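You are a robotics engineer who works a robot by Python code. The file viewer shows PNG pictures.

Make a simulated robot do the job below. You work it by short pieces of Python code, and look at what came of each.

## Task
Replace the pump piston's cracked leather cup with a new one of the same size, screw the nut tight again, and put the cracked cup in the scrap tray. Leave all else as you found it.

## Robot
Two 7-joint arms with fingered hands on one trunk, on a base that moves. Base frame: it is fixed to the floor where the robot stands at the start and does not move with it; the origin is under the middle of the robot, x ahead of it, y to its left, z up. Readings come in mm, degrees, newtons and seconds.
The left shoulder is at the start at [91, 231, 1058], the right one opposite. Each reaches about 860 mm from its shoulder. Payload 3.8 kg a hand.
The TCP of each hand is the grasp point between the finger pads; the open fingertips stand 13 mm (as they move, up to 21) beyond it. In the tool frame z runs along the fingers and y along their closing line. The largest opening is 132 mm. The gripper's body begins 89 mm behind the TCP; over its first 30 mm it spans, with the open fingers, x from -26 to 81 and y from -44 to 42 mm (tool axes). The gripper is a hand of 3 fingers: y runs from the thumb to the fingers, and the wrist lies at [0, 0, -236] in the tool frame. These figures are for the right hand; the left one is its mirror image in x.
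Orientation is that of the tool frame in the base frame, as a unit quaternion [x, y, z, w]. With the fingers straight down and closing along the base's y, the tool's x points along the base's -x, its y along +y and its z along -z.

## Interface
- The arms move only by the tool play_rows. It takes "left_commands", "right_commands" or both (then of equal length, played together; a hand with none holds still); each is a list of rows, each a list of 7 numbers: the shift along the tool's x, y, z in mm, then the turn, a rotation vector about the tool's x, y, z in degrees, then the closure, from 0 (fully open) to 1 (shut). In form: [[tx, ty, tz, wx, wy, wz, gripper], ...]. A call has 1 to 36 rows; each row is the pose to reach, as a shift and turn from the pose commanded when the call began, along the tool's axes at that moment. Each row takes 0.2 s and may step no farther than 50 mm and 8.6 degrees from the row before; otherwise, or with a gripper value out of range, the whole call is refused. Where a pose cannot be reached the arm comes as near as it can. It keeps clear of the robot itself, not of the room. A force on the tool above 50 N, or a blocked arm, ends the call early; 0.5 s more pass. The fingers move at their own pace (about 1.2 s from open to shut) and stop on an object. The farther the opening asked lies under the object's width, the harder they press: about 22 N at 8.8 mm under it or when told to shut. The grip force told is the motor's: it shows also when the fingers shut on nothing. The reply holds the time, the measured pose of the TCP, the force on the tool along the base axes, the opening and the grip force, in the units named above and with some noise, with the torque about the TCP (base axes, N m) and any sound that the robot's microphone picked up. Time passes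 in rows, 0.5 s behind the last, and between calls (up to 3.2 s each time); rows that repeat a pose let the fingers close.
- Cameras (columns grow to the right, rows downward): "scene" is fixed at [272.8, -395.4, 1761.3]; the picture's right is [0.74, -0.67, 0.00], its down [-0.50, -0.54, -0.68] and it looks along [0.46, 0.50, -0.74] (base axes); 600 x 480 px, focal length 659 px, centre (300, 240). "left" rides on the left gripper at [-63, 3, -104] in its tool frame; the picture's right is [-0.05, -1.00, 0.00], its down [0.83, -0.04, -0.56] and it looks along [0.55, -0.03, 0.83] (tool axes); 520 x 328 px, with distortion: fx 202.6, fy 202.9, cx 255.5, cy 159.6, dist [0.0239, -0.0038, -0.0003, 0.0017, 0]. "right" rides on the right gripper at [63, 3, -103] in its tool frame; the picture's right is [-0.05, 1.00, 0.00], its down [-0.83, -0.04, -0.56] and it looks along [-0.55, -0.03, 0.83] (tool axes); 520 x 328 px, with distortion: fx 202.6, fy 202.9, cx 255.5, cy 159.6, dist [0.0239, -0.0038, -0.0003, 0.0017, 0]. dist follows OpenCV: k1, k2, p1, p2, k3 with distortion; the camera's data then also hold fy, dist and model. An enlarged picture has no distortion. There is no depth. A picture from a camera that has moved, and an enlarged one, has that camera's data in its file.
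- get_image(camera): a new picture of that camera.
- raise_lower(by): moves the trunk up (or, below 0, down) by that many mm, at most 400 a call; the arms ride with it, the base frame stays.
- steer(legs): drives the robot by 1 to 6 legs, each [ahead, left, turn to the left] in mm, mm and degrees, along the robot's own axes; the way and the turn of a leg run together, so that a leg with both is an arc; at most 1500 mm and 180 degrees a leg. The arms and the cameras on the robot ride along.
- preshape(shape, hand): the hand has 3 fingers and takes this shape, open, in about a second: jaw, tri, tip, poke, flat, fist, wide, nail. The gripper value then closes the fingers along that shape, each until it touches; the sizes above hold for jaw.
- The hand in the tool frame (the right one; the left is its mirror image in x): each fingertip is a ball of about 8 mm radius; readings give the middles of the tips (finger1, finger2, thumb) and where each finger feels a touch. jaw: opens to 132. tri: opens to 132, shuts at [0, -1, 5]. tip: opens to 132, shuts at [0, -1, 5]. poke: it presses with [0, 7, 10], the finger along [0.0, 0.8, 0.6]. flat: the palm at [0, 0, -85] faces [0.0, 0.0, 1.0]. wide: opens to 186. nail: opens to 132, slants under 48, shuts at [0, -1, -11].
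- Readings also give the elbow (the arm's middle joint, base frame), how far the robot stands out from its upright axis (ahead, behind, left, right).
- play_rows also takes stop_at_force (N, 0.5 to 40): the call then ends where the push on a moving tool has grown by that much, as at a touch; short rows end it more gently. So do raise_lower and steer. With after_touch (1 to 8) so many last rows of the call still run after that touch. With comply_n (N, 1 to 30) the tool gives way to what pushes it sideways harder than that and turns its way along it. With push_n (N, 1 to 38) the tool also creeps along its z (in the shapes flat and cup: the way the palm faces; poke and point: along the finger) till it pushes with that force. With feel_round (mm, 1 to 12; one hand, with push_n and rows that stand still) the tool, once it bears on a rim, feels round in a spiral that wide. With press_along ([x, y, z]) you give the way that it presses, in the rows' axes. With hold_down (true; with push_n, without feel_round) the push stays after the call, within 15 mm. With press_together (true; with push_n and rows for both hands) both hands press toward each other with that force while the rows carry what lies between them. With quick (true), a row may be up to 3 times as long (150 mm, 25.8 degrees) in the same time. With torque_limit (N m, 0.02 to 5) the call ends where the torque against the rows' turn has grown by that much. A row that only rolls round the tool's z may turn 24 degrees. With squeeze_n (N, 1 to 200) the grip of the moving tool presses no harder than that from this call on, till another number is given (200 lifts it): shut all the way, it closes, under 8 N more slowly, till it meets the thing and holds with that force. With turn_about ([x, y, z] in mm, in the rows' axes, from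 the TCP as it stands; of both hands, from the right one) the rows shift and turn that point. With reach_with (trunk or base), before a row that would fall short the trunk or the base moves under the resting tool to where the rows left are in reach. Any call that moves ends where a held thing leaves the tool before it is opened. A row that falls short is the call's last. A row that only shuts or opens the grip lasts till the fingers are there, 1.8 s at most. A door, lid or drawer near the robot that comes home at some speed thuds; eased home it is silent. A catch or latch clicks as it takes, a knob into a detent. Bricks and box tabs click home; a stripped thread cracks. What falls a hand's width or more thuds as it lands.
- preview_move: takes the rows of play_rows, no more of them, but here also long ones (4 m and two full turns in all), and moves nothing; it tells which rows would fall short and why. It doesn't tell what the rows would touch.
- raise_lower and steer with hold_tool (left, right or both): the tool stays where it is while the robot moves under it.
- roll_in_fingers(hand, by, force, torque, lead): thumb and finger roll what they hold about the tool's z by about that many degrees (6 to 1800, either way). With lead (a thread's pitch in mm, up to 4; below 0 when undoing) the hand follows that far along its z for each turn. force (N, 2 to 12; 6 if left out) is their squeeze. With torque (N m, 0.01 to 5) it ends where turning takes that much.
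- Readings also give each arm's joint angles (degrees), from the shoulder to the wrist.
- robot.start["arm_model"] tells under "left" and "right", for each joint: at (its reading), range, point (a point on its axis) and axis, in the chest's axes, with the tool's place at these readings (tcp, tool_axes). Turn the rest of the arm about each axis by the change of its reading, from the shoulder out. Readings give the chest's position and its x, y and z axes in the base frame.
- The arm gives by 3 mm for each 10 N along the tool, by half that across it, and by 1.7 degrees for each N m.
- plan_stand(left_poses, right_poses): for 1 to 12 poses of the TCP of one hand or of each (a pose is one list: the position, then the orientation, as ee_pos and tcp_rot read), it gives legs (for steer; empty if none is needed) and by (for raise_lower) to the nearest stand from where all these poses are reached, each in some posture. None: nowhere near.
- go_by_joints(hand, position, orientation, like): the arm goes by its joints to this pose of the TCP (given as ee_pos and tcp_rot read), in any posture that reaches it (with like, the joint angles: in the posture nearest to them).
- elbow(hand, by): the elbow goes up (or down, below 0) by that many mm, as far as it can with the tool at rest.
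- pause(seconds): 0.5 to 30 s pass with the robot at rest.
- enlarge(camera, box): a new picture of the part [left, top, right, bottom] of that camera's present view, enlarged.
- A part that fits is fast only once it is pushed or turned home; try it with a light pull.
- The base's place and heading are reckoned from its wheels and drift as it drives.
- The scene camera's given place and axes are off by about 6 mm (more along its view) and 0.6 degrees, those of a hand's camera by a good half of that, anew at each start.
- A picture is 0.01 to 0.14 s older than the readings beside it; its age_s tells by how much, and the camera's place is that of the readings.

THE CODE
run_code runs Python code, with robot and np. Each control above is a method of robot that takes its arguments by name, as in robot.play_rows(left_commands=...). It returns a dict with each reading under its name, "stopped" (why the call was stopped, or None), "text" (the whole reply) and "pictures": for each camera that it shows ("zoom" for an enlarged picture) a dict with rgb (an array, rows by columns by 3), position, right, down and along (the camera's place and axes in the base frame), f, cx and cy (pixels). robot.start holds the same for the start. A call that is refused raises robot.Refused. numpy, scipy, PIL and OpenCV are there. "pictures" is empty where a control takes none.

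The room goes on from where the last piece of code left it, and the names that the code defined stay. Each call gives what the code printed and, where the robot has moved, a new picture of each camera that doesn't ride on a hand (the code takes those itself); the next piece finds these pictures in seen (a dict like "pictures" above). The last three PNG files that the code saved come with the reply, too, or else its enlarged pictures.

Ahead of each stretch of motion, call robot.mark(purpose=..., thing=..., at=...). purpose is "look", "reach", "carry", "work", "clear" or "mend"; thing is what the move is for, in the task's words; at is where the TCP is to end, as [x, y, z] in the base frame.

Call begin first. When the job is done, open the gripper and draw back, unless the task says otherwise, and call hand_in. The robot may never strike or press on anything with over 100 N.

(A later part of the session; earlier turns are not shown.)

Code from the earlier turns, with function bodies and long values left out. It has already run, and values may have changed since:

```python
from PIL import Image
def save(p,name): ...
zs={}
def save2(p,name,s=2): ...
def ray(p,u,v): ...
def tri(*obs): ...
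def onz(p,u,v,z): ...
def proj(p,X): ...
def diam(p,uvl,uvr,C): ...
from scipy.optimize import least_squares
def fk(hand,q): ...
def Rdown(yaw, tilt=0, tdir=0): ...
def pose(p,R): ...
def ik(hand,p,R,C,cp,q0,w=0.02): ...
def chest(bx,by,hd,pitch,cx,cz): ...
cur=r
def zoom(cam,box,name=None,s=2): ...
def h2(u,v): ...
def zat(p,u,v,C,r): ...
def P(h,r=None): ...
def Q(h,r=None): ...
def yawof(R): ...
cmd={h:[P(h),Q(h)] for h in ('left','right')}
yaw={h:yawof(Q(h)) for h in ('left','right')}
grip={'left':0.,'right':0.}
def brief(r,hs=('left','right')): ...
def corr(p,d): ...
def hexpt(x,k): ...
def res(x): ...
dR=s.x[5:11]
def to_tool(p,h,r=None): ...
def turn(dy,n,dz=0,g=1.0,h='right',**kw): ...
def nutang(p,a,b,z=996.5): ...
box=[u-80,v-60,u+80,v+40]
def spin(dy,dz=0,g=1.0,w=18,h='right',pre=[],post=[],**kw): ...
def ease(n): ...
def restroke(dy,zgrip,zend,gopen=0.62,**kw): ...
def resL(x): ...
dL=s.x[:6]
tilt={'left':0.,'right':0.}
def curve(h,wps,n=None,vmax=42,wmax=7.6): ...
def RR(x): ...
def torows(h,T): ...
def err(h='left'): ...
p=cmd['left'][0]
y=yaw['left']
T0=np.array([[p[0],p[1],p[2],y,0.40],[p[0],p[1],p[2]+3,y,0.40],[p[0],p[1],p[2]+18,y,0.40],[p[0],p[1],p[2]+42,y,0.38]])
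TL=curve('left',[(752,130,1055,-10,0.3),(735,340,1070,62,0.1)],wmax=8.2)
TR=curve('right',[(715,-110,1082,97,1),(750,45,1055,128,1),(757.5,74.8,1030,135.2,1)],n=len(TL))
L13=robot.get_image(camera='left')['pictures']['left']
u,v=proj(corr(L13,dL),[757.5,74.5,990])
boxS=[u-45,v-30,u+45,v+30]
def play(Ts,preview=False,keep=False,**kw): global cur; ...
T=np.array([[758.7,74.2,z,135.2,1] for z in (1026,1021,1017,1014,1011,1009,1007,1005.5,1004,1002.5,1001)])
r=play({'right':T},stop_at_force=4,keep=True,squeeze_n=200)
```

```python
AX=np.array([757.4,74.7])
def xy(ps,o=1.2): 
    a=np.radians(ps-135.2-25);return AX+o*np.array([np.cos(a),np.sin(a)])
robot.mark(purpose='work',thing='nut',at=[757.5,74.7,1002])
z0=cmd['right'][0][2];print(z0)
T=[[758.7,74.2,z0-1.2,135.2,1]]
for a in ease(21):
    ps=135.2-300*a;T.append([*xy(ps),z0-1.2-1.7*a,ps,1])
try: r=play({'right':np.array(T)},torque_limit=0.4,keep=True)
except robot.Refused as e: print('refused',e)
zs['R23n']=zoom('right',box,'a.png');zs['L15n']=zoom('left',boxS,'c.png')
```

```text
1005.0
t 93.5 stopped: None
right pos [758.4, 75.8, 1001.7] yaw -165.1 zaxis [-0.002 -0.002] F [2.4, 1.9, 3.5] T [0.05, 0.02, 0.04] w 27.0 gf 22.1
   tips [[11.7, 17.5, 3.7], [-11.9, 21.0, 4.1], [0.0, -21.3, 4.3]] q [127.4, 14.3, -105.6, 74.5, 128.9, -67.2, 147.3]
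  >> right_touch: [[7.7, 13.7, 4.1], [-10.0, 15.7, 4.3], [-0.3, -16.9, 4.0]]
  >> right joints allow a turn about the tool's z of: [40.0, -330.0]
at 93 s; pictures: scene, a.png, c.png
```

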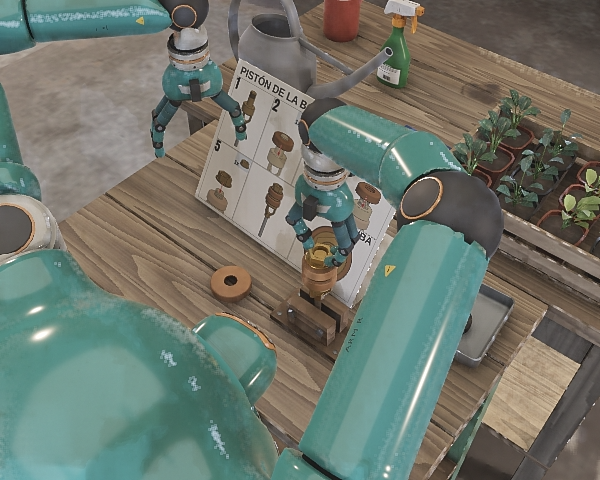

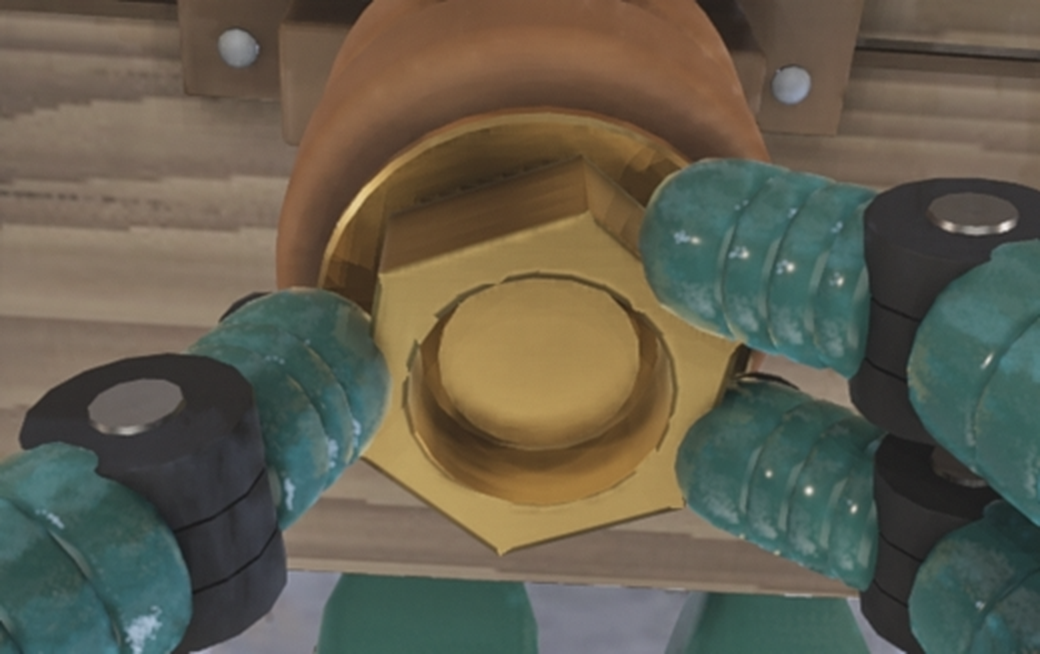

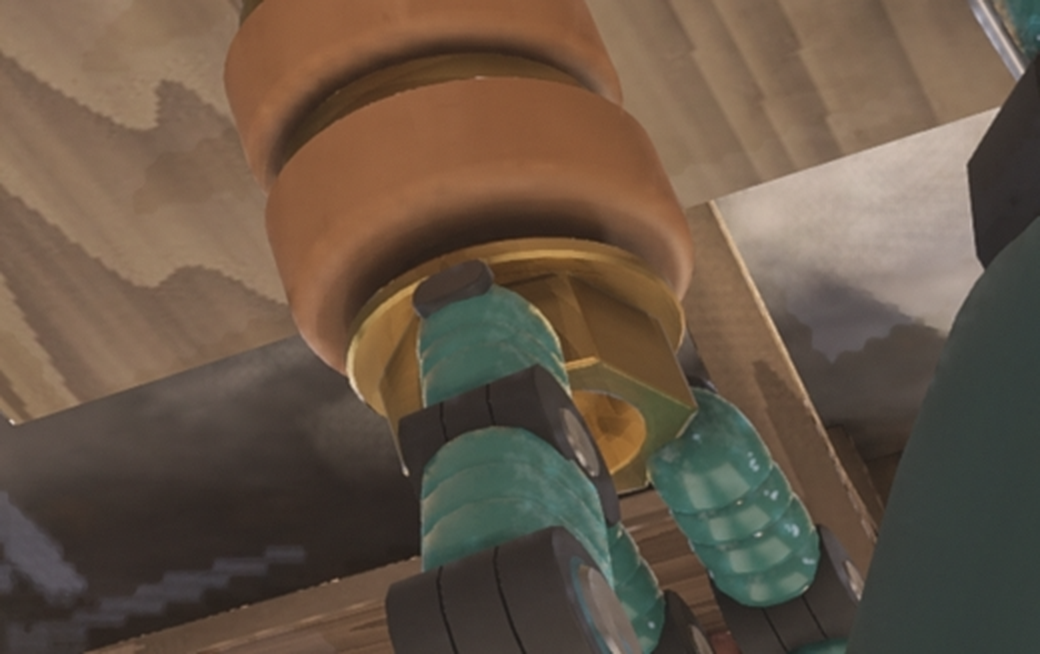

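```python
def restroke_cw(back,fwd,zgrip,zend,gopen=0.62,w=20,**kw):
    p=cmd['right'][0];y=yaw['right']
    T=[[p[0],p[1],p[2],y,gopen]]
    T+=[[*(p[:2]+(AX-p[:2])*a),p[2]+(zgrip-p[2])*a,y+back*a,gopen] for a in ease(int(np.ceil(back/23))+1)]
    T+=[[*AX,zgrip,y+back,gopen],[*AX,zgrip,y+back,1.0]]
    r=play({'right':np.array(T)})
    y=yaw['right']
    T=[[*AX,zgrip+(zend-zgrip)*a,y-fwd*a,1.0] for a in ease(int(np.ceil(fwd/w))+1)]
    return play({'right':np.array(T)},keep=True,**kw)
r=restroke_cw(300,300,1002.7,1000.7,torque_limit=0.25)
zs['R24n']=zoom('right',box,'a.png');zs['L16n']=zoom('left',boxS,'c.png')
```

```text
t 99.9 stopped: None
right pos [757.5, 74.1, 1001.7] yaw -224.6 zaxis [ 0.003 -0.003] F [2.2, 1.2, -0.5] T [-0.01, 0.01, 0.05] w 29.4 gf 15.2
   tips [[12.2, 22.5, 4.1], [-11.7, 21.8, 5.1], [0.0, -23.1, 3.9]] q [107.4, 14.9, -77.1, 75.2, 99.0, -87.8, -143.2]
  >> left_mean force: [-0.12, 0.17, -0.22]
  >> right_mean force: [0.33, 0.33, 0.03]
  >> right_touch: [[6.9, 18.2, 4.6], [-10.1, 16.4, 5.0], [-2.0, -15.7, 4.8]]
  >> right joints allow a turn about the tool's z of: [340.0, -30.0]
t 103.6 stopped: None
right pos [756.6, 75.4, 998.4] yaw -164.7 zaxis [ 0.    -0.002] F [-0.2, 3.1, -0.3] T [-0.02, 0.0, 0.02] w 28.3 gf 17.7
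   tips [[12.2, 20.7, 3.8], [-11.3, 21.0, 5.1], [0.0, -23.1, 3.9]] q [126.8, 14.7, -104.6, 75.4, 127.3, -67.4, 148.2]
  >> right_touch: [[6.2, 17.4, 3.9], [-9.8, 16.4, 5.1], [-1.6, -16.9, 4.1]]
  >> right joints allow a turn about the tool's z of: [40.0, -330.0]
at 104 s; pictures: scene, a.png, c.png
```

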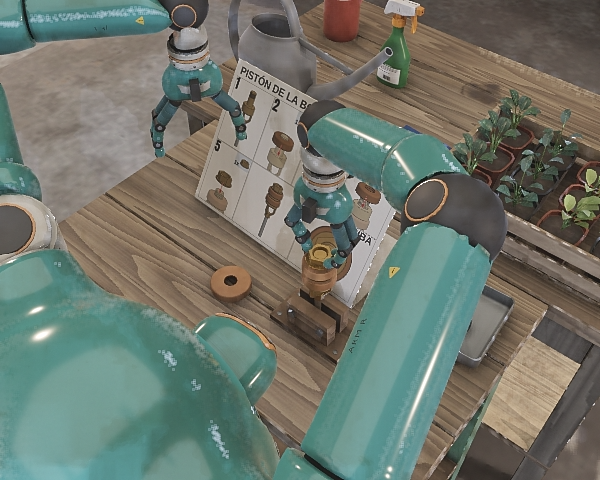

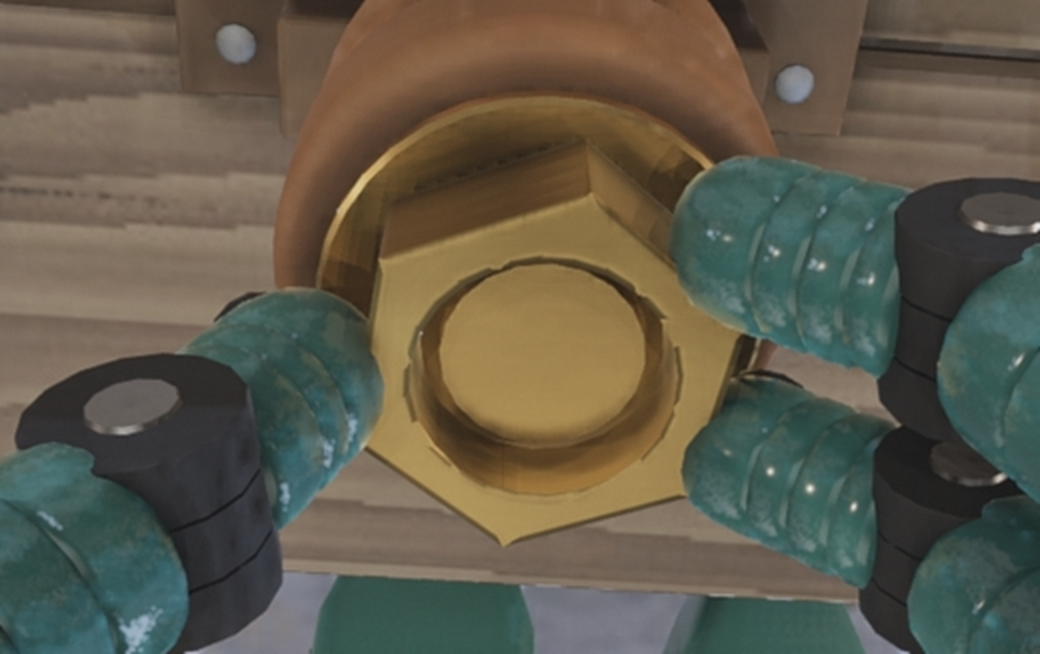

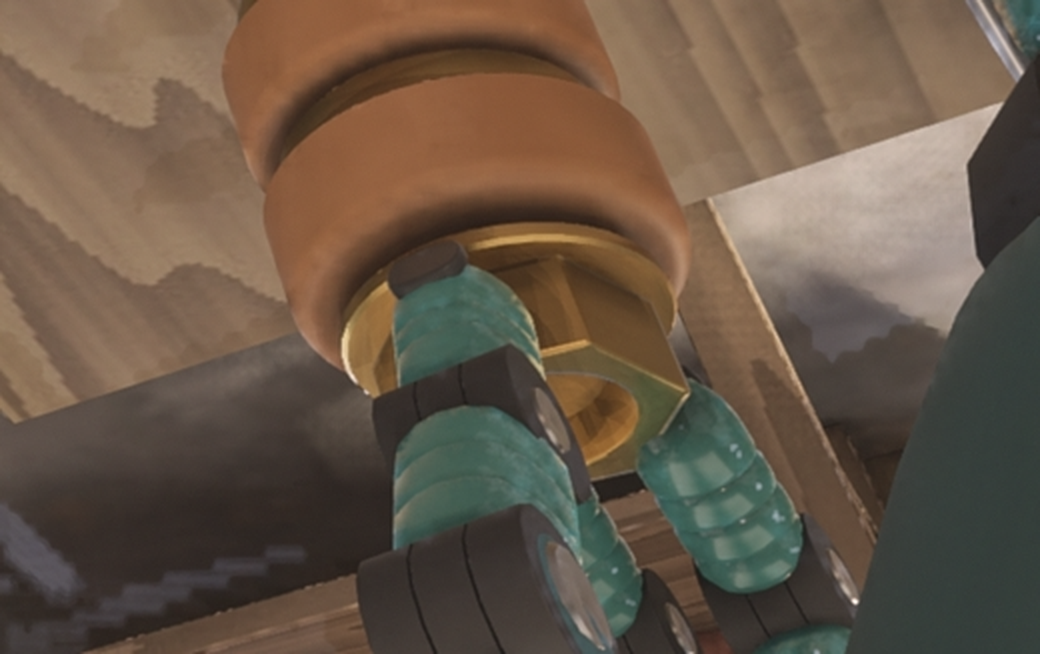

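```python
r=restroke_cw(274,280,1000.9,999.2,torque_limit=0.25)
zs['R25n']=zoom('right',box,'a.png');zs['L17n']=zoom('left',boxS,'c.png')
```

```text
t 109.2 stopped: None
right pos [756.7, 75.8, 998.7] yaw -250.6 zaxis [ 0.002 -0.001] F [-0.8, 1.9, 0.2] T [-0.03, 0.02, -0.04] w 28.7 gf 15.4
   tips [[12.7, 21.6, 4.5], [-11.3, 21.0, 5.1], [0.0, -23.1, 3.9]] q [108.1, 15.0, -78.5, 75.2, 100.2, -86.6, -117.3]
  >> left_mean force: [-0.12, 0.11, -0.15]
  >> right_mean force: [-0.22, 0.31, 0.17]
  >> right_touch: [[9.6, 16.6, 5.7], [-7.5, 16.9, 4.6], [0.8, -16.2, 3.6]]
  >> right joints allow a turn about the tool's z of: [310.0, -50.0]
t 112.6 stopped: None
right pos [755.0, 73.9, 998.2] yaw -170.9 zaxis [-0.004 -0.004] F [-3.6, 1.5, 0.1] T [-0.01, 0.02, 0.05] w 27.6 gf 21.6
   tips [[12.7, 21.6, 4.5], [-12.1, 19.6, 5.1], [-0.4, -21.9, 3.3]] q [126.7, 14.5, -105.1, 75.7, 127.7, -66.8, 154.4]
  >> right_touch: [[9.4, 16.9, 5.0], [-8.5, 16.9, 5.1], [0.9, -15.6, 4.1]]
  >> right joints allow a turn about the tool's z of: [30.0, -330.0]
at 113 s; pictures: scene, a.png, c.png
```

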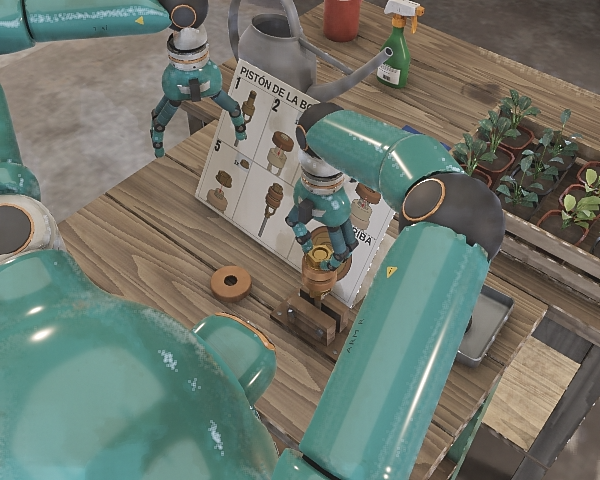

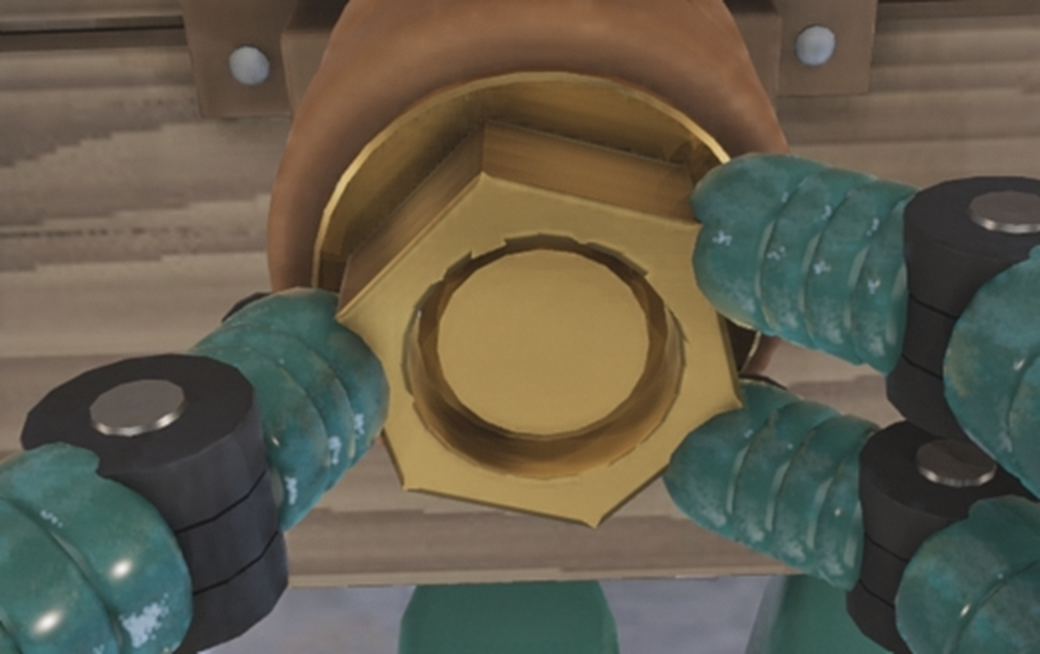

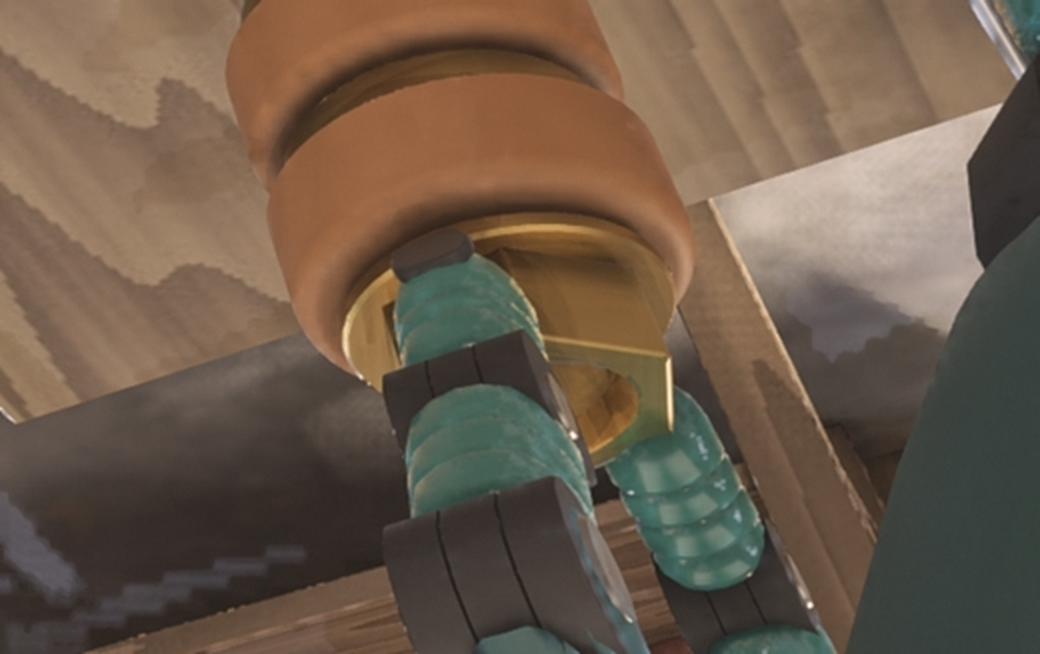

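```python
print(nutang(zs['R25n'],(484,174),(596,526),998))
r=restroke_cw(240,170,999.3,998.4,w=16,torque_limit=0.15)
zs['R26n']=zoom('right',box,'a.png');zs['L18n']=zoom('left',boxS,'c.png')
```

```text
(array([758.8,  74.1, 998. ]), np.float64(19.35), np.float64(21.5))
t 118.2 stopped: None
right pos [756.5, 74.1, 997.3] yaw 69.2 zaxis [-0.003  0.001] F [3.0, 0.9, 0.5] T [0.04, 0.01, -0.04] w 27.9 gf 22.0
   tips [[12.7, 21.6, 4.5], [-11.8, 20.0, 3.2], [-0.4, -21.9, 3.3]] q [109.3, 15.4, -80.7, 75.3, 102.2, -84.6, -77.5]
  >> left_mean force: [-0.13, -0.1, -0.02]
  >> right_mean force: [0.92, 0.03, 0.23]
  >> right_touch: [[10.0, 16.1, 4.9], [-7.3, 17.0, 3.0], [0.8, -15.8, 4.0]]
  >> right joints allow a turn about the tool's z of: [270.0, -90.0]
t 121.1 stopped: None
right pos [755.0, 73.1, 995.7] yaw -100.7 zaxis [-0.005 -0.007] F [-2.8, -2.7, -0.6] T [-0.04, -0.02, 0.03] w 27.9 gf 22.3
   tips [[11.9, 20.6, 4.3], [-11.8, 20.0, 3.2], [-0.4, -21.9, 3.3]] q [119.4, 15.7, -95.2, 75.5, 116.6, -74.0, 88.4]
  >> right_touch: [[9.8, 16.0, 5.0], [-7.8, 16.4, 4.2], [0.6, -16.8, 4.5]]
  >> right joints allow a turn about the tool's z of: [100.0, -260.0]
at 121 s; pictures: scene, a.png, c.png
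```

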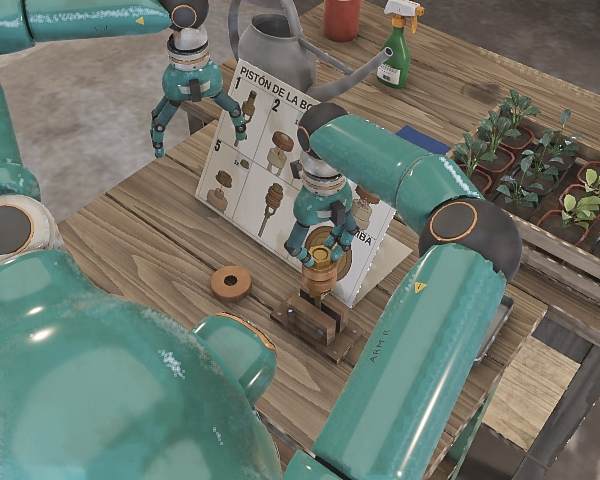

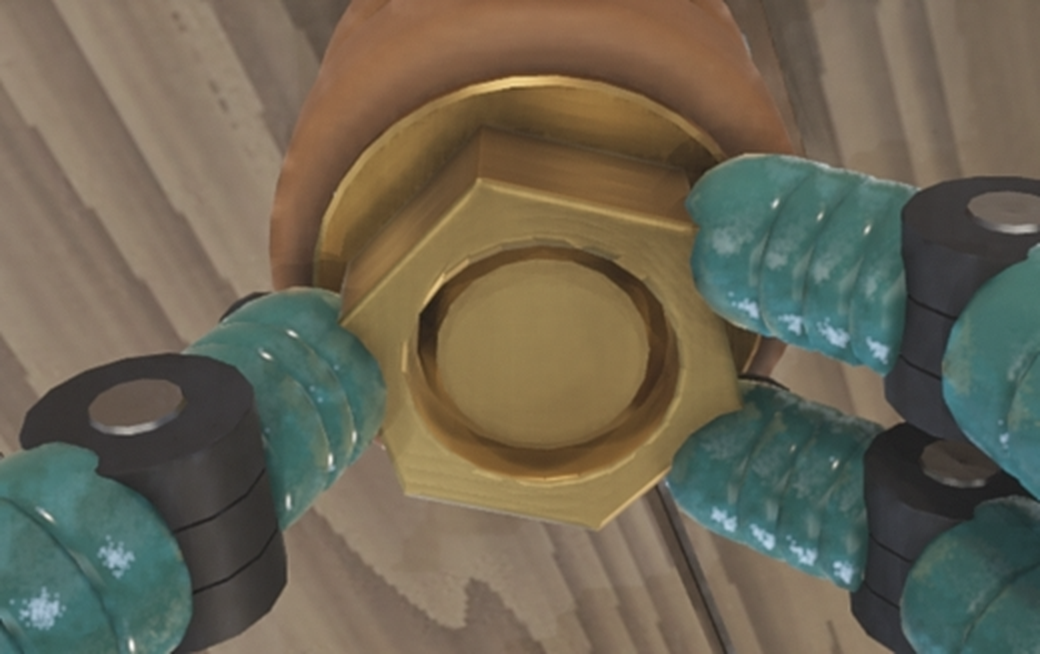

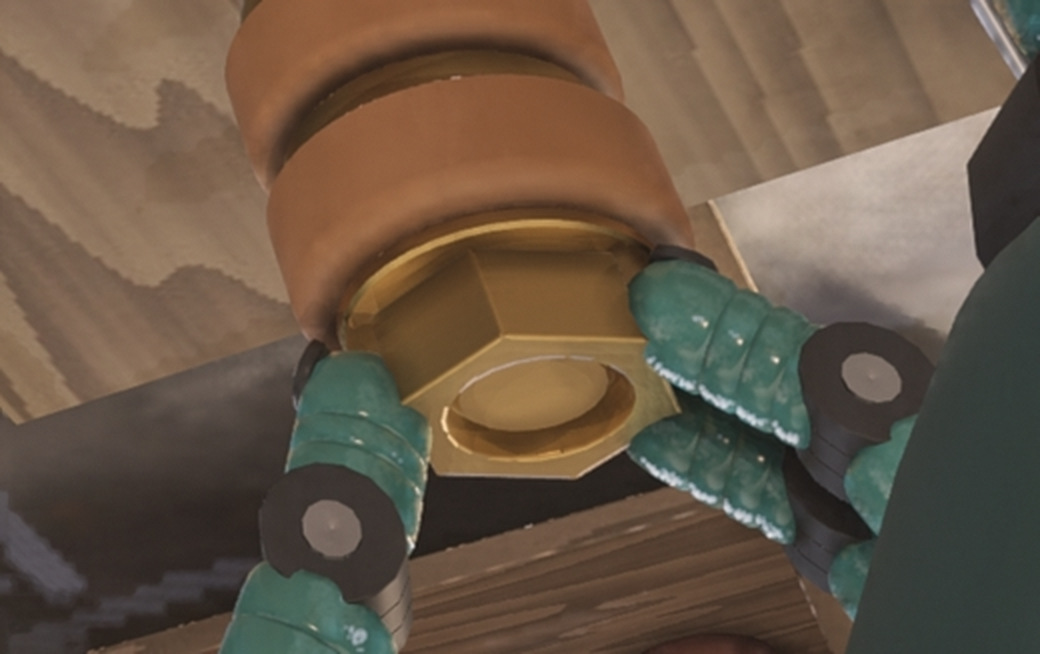

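```python
r=turn(-54,18,dz=-0.2,torque_limit=0.15,keep=True)
zs['R27n']=zoom('right',box,'a.png');zs['L19n']=zoom('left',boxS,'c.png')
```

```text
t 125.2 stopped: None
right pos [754.4, 75.0, 997.2] yaw -154.0 zaxis [-0.    -0.008] F [-5.6, -0.5, 0.6] T [0.02, 0.03, 0.14] w 27.8 gf 21.8
   tips [[11.8, 22.3, 4.9], [-11.8, 20.0, 3.2], [-0.4, -21.9, 3.3]] q [125.0, 14.9, -102.3, 75.7, 124.3, -68.9, 139.2]
  >> right_touch: [[9.8, 16.6, 5.4], [-8.0, 16.4, 3.5], [1.2, -16.1, 3.4]]
  >> right joints allow a turn about the tool's z of: [50.0, -320.0]
at 125 s; pictures: scene, a.png, c.png
```

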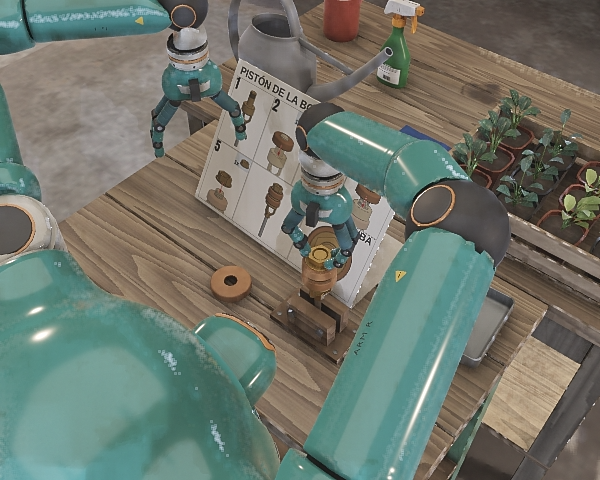

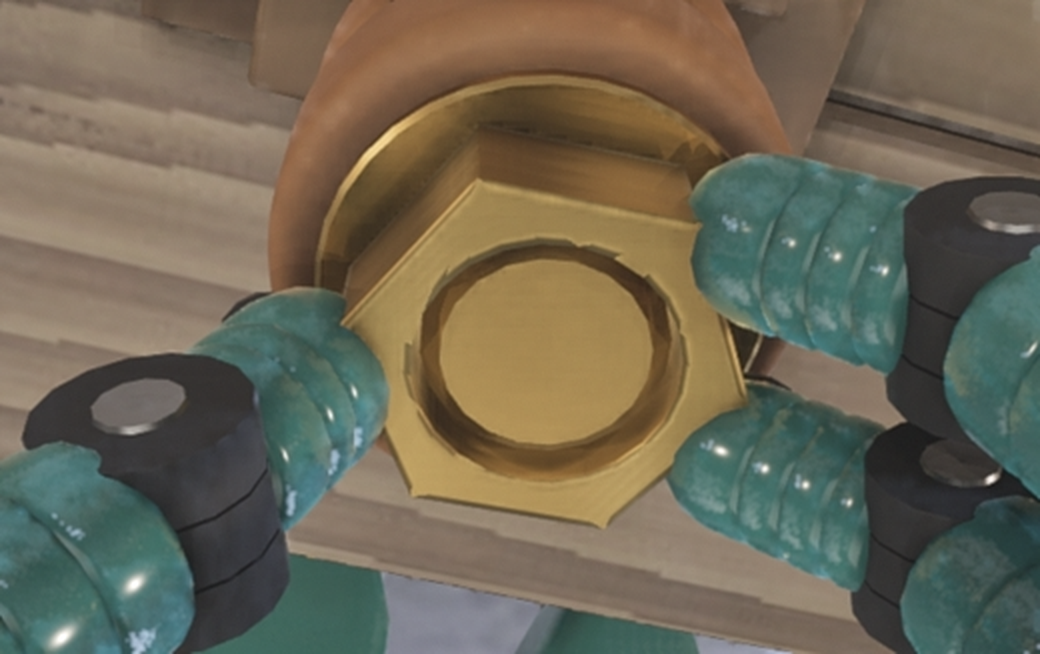

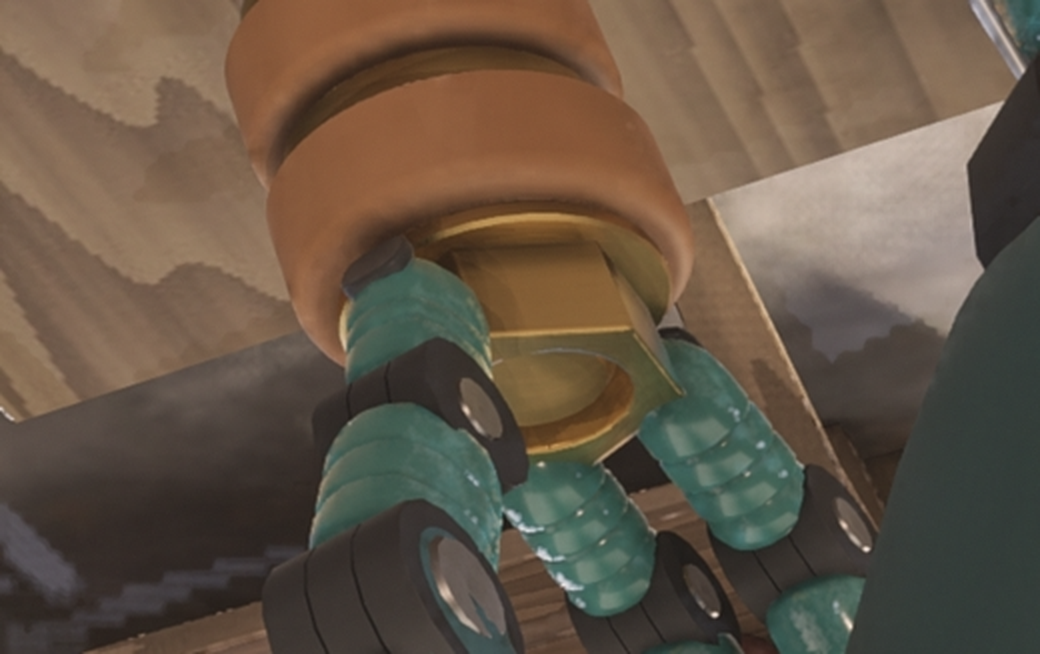

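```python
print(nutang(zs['R26n'],(480,177),(600,529),997),nutang(zs['R27n'],(477,179),(606,528),997))
r=turn(-8,4,torque_limit=0.2,keep=True)
zs['R28n']=zoom('right',box,'a.png')
```

```text
(array([757.1,  74.9, 997. ]), np.float64(19.61), np.float64(92.9)) (array([758.7,  74.8, 997. ]), np.float64(19.31), np.float64(40.7))
t 126.6 stopped: None
right pos [754.3, 75.3, 997.2] yaw -162.3 zaxis [-0.007 -0.005] F [-3.3, 0.1, -0.8] T [0.0, 0.0, 0.2] w 27.8 gf 22.8
   tips [[11.8, 22.3, 4.9], [-11.8, 20.0, 3.2], [-0.4, -21.9, 3.3]] q [125.4, 14.8, -103.1, 75.6, 125.4, -68.3, 146.8]
  >> right_touch: [[10.2, 16.6, 4.6], [-7.8, 15.9, 4.3], [1.5, -16.5, 4.3]]
  >> right joints allow a turn about the tool's z of: [40.0, -320.0]
at 127 s; pictures: scene, a.png
```

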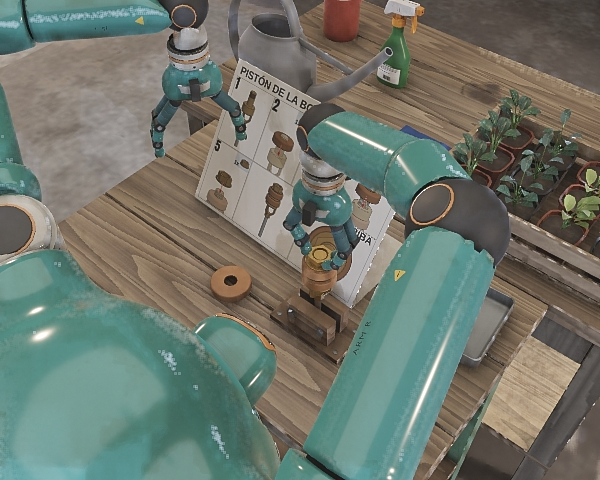

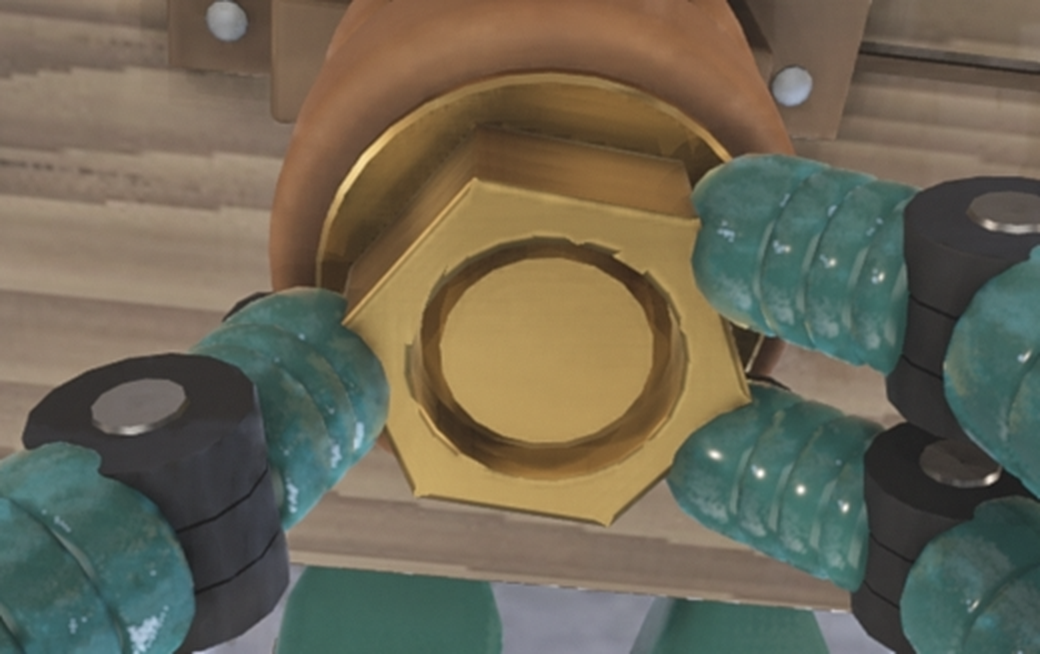

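```python
print(nutang(zs['R28n'],(474,179),(610,525),997))
r=turn(-12,6,torque_limit=0.18,keep=True)
zs['R29n']=zoom('right',box,'a.png')
```

```text
(array([759.7,  74.1, 997. ]), np.float64(19.11), np.float64(33.5))
t 128.3 stopped: None
right pos [753.0, 75.7, 997.5] yaw -173.9 zaxis [-0.006 -0.006] F [-3.4, 0.6, -0.3] T [-0.02, 0.02, 0.3] w 27.8 gf 21.7
   tips [[11.8, 22.3, 4.9], [-11.8, 20.0, 3.2], [-0.4, -21.9, 3.3]] q [126.4, 14.5, -104.3, 75.6, 126.9, -67.5, 157.8]
  >> right_touch: [[10.6, 16.6, 4.8], [-8.3, 16.3, 4.5], [1.6, -15.9, 3.8]]
  >> right joints allow a turn about the tool's z of: [30.0, -340.0]
at 128 s; pictures: scene, a.png
```

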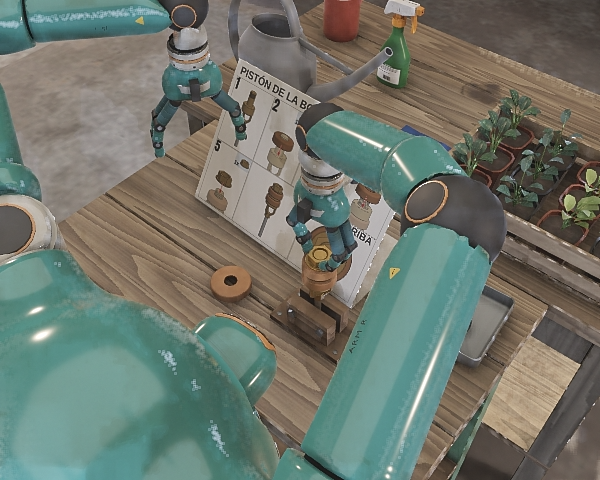

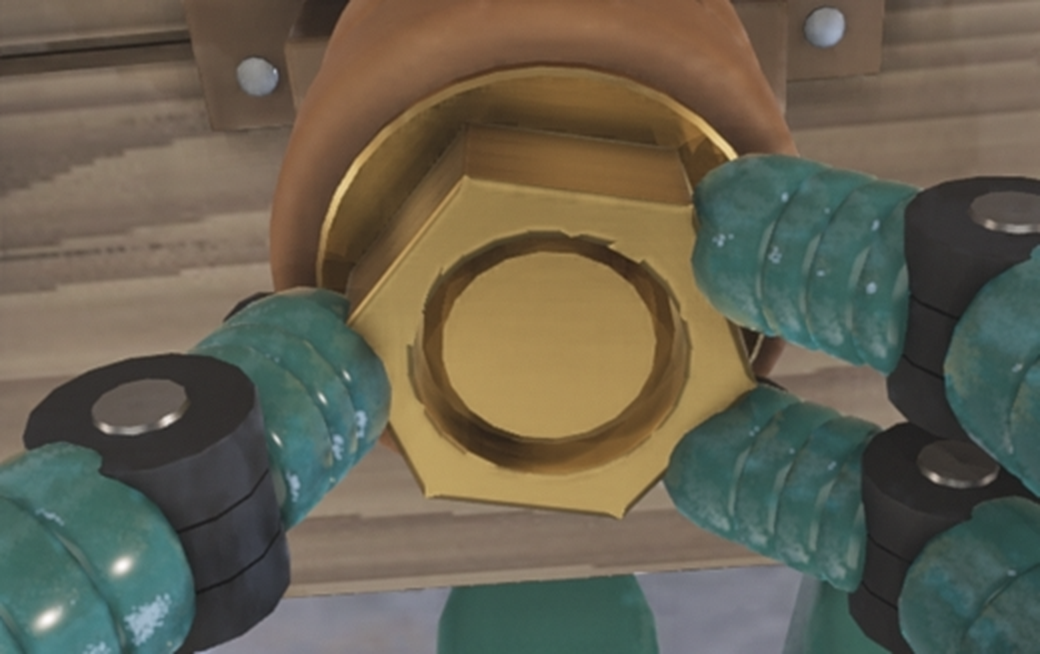

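```python
from scipy.ndimage import map_coordinates, gaussian_filter
def fit_height(p,a,b,name=None):
    pc=corr(p,dR);g=gaussian_filter(np.array(p['rgb'],float)[...,:2].mean(2),0.7)
    A=onz(pc,*h2(*a),997);B=onz(pc,*h2(*b),997);c=(A+B)/2;R_=np.linalg.norm(A-B)/2
    def pr(X): 
        d=X-pc['position'];return np.stack([pc['cx']+pc['f']*(d@pc['right'])/(d@pc['along']),pc['cy']+pc['f']*(d@pc['down'])/(d@pc['along'])],-1)
    def circle(c,r0,z,lo,hi,sign):
        pts=[]
        for t in np.radians(np.arange(0,360,4)):
            rs=np.arange(r0+lo,r0+hi,0.02);X=np.c_[c[0]+rs*np.cos(t),c[1]+rs*np.sin(t),np.full_like(rs,z)]
            uv=pr(X);v=map_coordinates(g,[uv[:,1],uv[:,0]],order=3);dv=sign*np.gradient(v);i=dv.argmax()
            if dv[i]>0.25 and 0<i<len(rs)-1: pts.append(X[i,:2])
        pts=np.array(pts);s=least_squares(lambda x:np.linalg.norm(pts-x[:2],axis=1)-x[2],[c[0],c[1],r0],loss='soft_l1',f_scale=0.08)
        return s.x,len(pts),np.median(np.abs(s.fun))
    st_,n,e=circle(c,9.7,997,-1.6,1.2,-1)
    st_,n,e=circle(st_,st_[2],997,-0.6,0.6,-1)
    u_=(c[:2]-pc['position'][:2]);D=np.linalg.norm(u_);u_/=D;Hh=pc['position'][2]-997
    dz=(c[:2]-st_[:2])@u_*Hh/D
    print(name,'hexR',round(R_,2),'stud r',st_[2].round(2),n,round(e,3),'nut over stud',round(dz,2),'lateral',round(float(np.cross(np.r_[u_,0],np.r_[c[:2]-st_[:2],0])[2]),2))
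fit_height(zs['R3n'],(527,196),(545,512),'orig R3')
fit_height(zs['R4n'],(527,188),(549,544),'orig R4')
fit_height(zs['R5n'],(560,204),(529,553),'+4')
fit_height(zs['R6n'],(557,204),(528,554),'+34')
fit_height(zs['R7n'],(568,207),(528,555),'+299')
fit_height(zs['R25n'],(484,174),(596,526),'cw 878')
fit_height(zs['R26n'],(480,177),(600,529),'cw 1047')
fit_height(zs['R27n'],(477,179),(606,528),'cw 1099')
fit_height(zs['R28n'],(474,179),(610,525),'cw 1106')
fit_height(zs['R29n'],(466,176),(622,518),'cw 1115')
print(nutang(zs['R29n'],(466,176),(622,518),997))
im=Image.new('RGB',(1200,660))
for i,k in enumerate(('R4n','R29n')):
    im.paste(Image.fromarray(np.array(zs[k]['rgb']).astype(np.uint8)).crop((170,65,370,285)).resize((600,660),Image.LANCZOS),(600*i,0))
im.save('cmp.png')
```

```text
orig R3 hexR 19.5 stud r 9.77 90 0.027 nut over stud 2.46 lateral 0.16
orig R4 hexR 19.29 stud r 9.7 90 0.021 nut over stud 2.44 lateral 0.06
+4 hexR 19.06 stud r 9.66 90 0.024 nut over stud 2.18 lateral 0.07
+34 hexR 19.32 stud r 9.73 89 0.03 nut over stud 2.31 lateral -0.02
+299 hexR 19.42 stud r 9.68 90 0.03 nut over stud 4.05 lateral 0.02
cw 878 hexR 19.54 stud r 9.68 44 0.034 nut over stud 3.35 lateral 0.12
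cw 1047 hexR 19.61 stud r 9.96 90 0.137 nut over stud 1.84 lateral 0.29
cw 1099 hexR 19.31 stud r 9.63 90 0.022 nut over stud 2.29 lateral 0.07
cw 1106 hexR 19.11 stud r 9.56 90 0.025 nut over stud 2.25 lateral 0.08
cw 1115 hexR 19.47 stud r 9.72 90 0.026 nut over stud 2.3 lateral 0.13
(array([757.2,  74.5, 997. ]), np.float64(19.47), np.float64(24.7))
at 128 s; pictures: cmp.png
```

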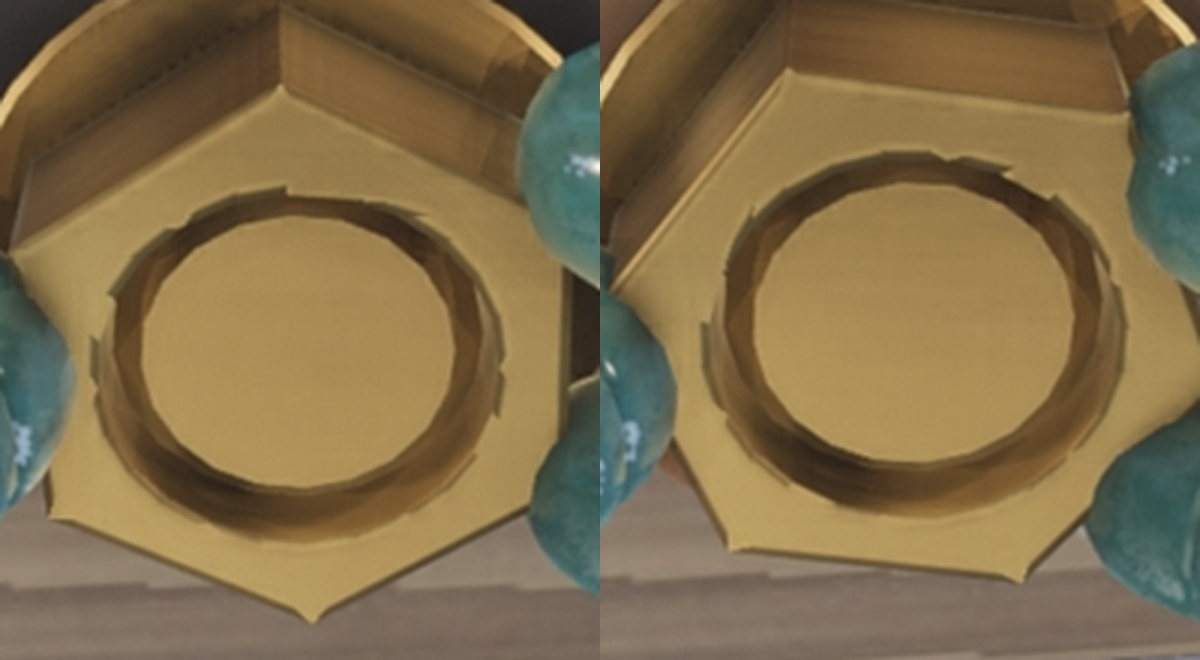

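```python
p=cmd['right'][0];y=yaw['right']
T0=np.array([[p[0],p[1],p[2],y,0.55],[p[0],p[1],p[2]+6,y,0.5],[p[0],p[1],p[2]+26,y,0.45]])
robot.mark(purpose='clear',thing='nut',at=[680,-170,1130])
sv=(list(cmd['right']),yaw['right'],grip['right'])
cmd['right']=[T0[-1,:3],RR(T0[-1])];grip['right']=0.45
TR=curve('right',[(748,45,1075,y+10,0.3),(680,-190,1130,y+60,0.0)])
cmd['right'],yaw['right'],grip['right']=sv
T=np.vstack([T0,TR]);play({'right':T},preview=True)
r=play({'right':T})
zs['Sf']=zoom('scene',[275,235,365,315],'a.png',1);zs['Lf']=zoom('left',boxS,'b.png');zs['Tf']=zoom('scene',[395,255,535,380],'c.png',1)
```

```text
Traceback (most recent call last):
  File "code54", line 9, in <module>
    T=np.vstack([T0,TR]);play({'right':T},preview=True)
ValueError: all the input array dimensions except for the concatenation axis must match exactly, but along dimension 1, the array at index 0 has size 5 and the array at index 1 has size 6
at 128 s; pictures: none, as the robot has not moved
```

```python
T=np.vstack([T0,TR[:,:5]]);play({'right':T},preview=True)
robot.mark(purpose='clear',thing='nut',at=[680,-190,1130])
r=play({'right':T})
zs['Sf']=zoom('scene',[275,235,365,315],'a.png',1);zs['Lf']=zoom('left',boxS,'b.png')
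Rf=robot.get_image(camera='right')['pictures']['right'];save2(Rf,'c.png')
```

```text
every row is in reach
right fingertips at the last pose, as now bent (base frame): [[704.0, -188.0, 1125.0], [693.0, -209.0, 1126.0], [659.0, -181.0, 1126.0]]
t 133.0 stopped: None
right pos [679.6, -190.0, 1129.1] yaw -114.8 zaxis [ 0.    -0.004] F [0.0, 0.2, -0.4] T [0.01, 0.01, 0.03] w 132.2 gf 0.1
   tips [[12.1, 73.5, 4.6], [-12.0, 73.2, 5.8], [-0.2, -74.7, 4.1]] q [129.1, 69.2, -91.2, 120.9, 123.5, -83.8, 98.8]
  >> right joints allow a turn about the tool's z of: [100.0, -280.0]
at 133 s; pictures: scene, a.png, b.png, c.png
```

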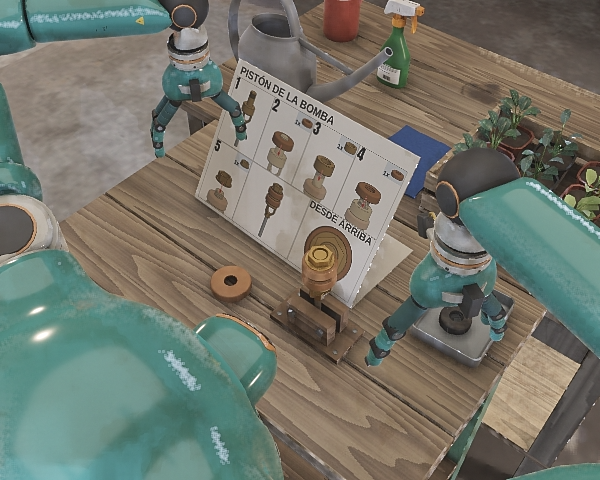

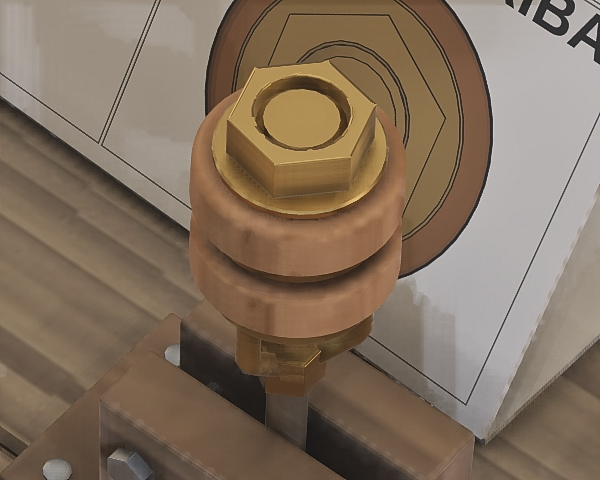

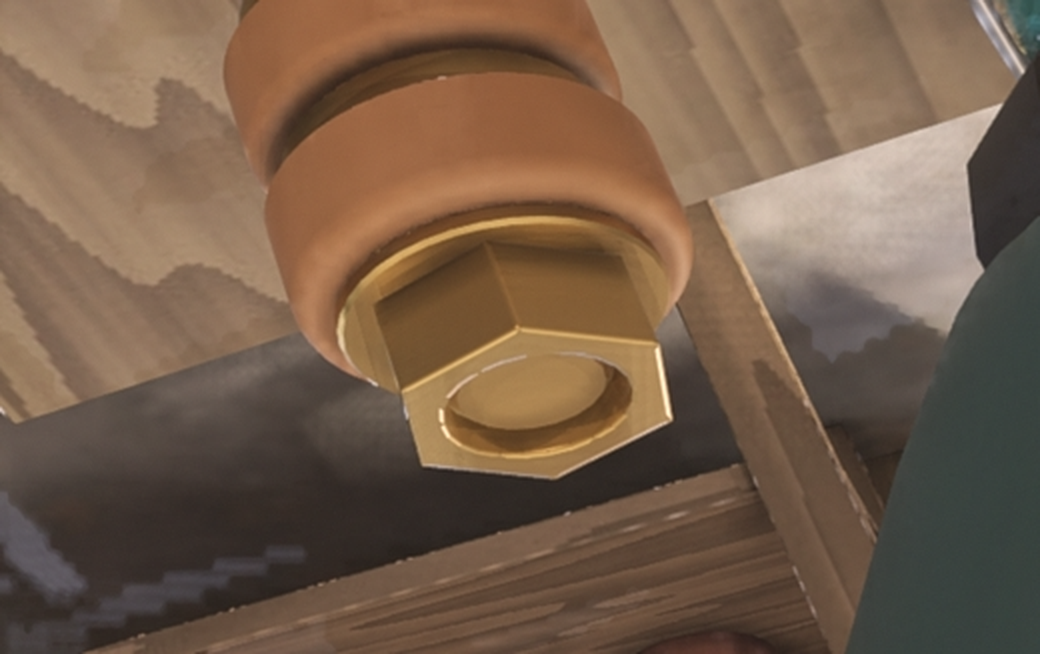

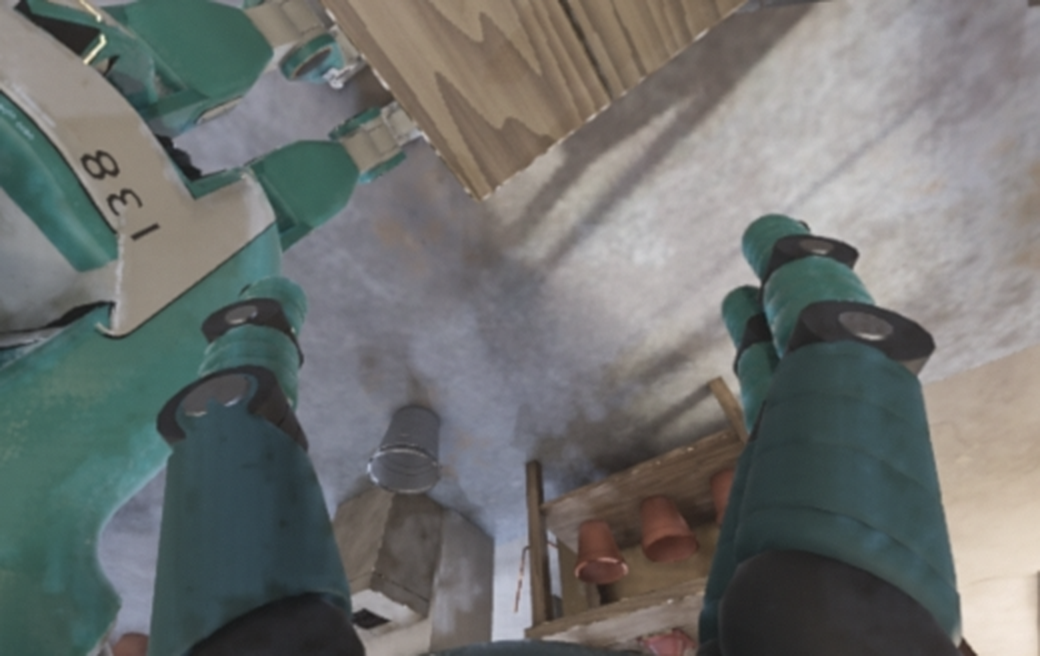

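```python
hv=[(255,68),(328,61),(377,106),(351,158),(272,164),(227,121)]
H=np.array([onz(zs['Sf'],u,v,991.9) for u,v in hv]);c=H.mean(0);print(c.round(2),(np.degrees(np.arctan2((H-c)[:,1],(H-c)[:,0]))%60).round(1))
for k in ('pist','Sf'):
    g=np.array(zs[k]['rgb'],float)[206:222,292:308,:2].mean((1,2));print(k,g.round(0))
zs['Tf']=zoom('scene',[395,265,535,380],'c.png',1)
```

```text
[751.69  82.13 991.9 ] [25.  25.6 24.3 26.1 23.1 26. ]
pist [125. 129. 128. 133. 131. 169. 168. 187.  97.  42.  47.  48.  47.  49.  54.  60.]
Sf [120. 123. 124. 130. 128. 158. 157. 169. 128.  88.  93.  92.  92.  58.  86.  98.]
at 133 s; pictures: c.png
```

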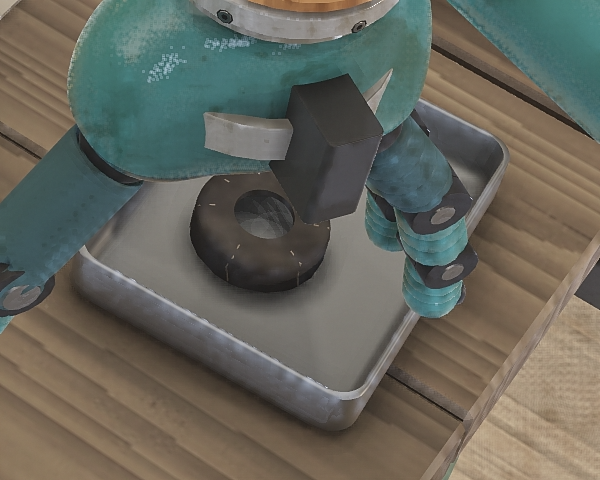

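Request:
hand_in()

```text
Handed in.
```

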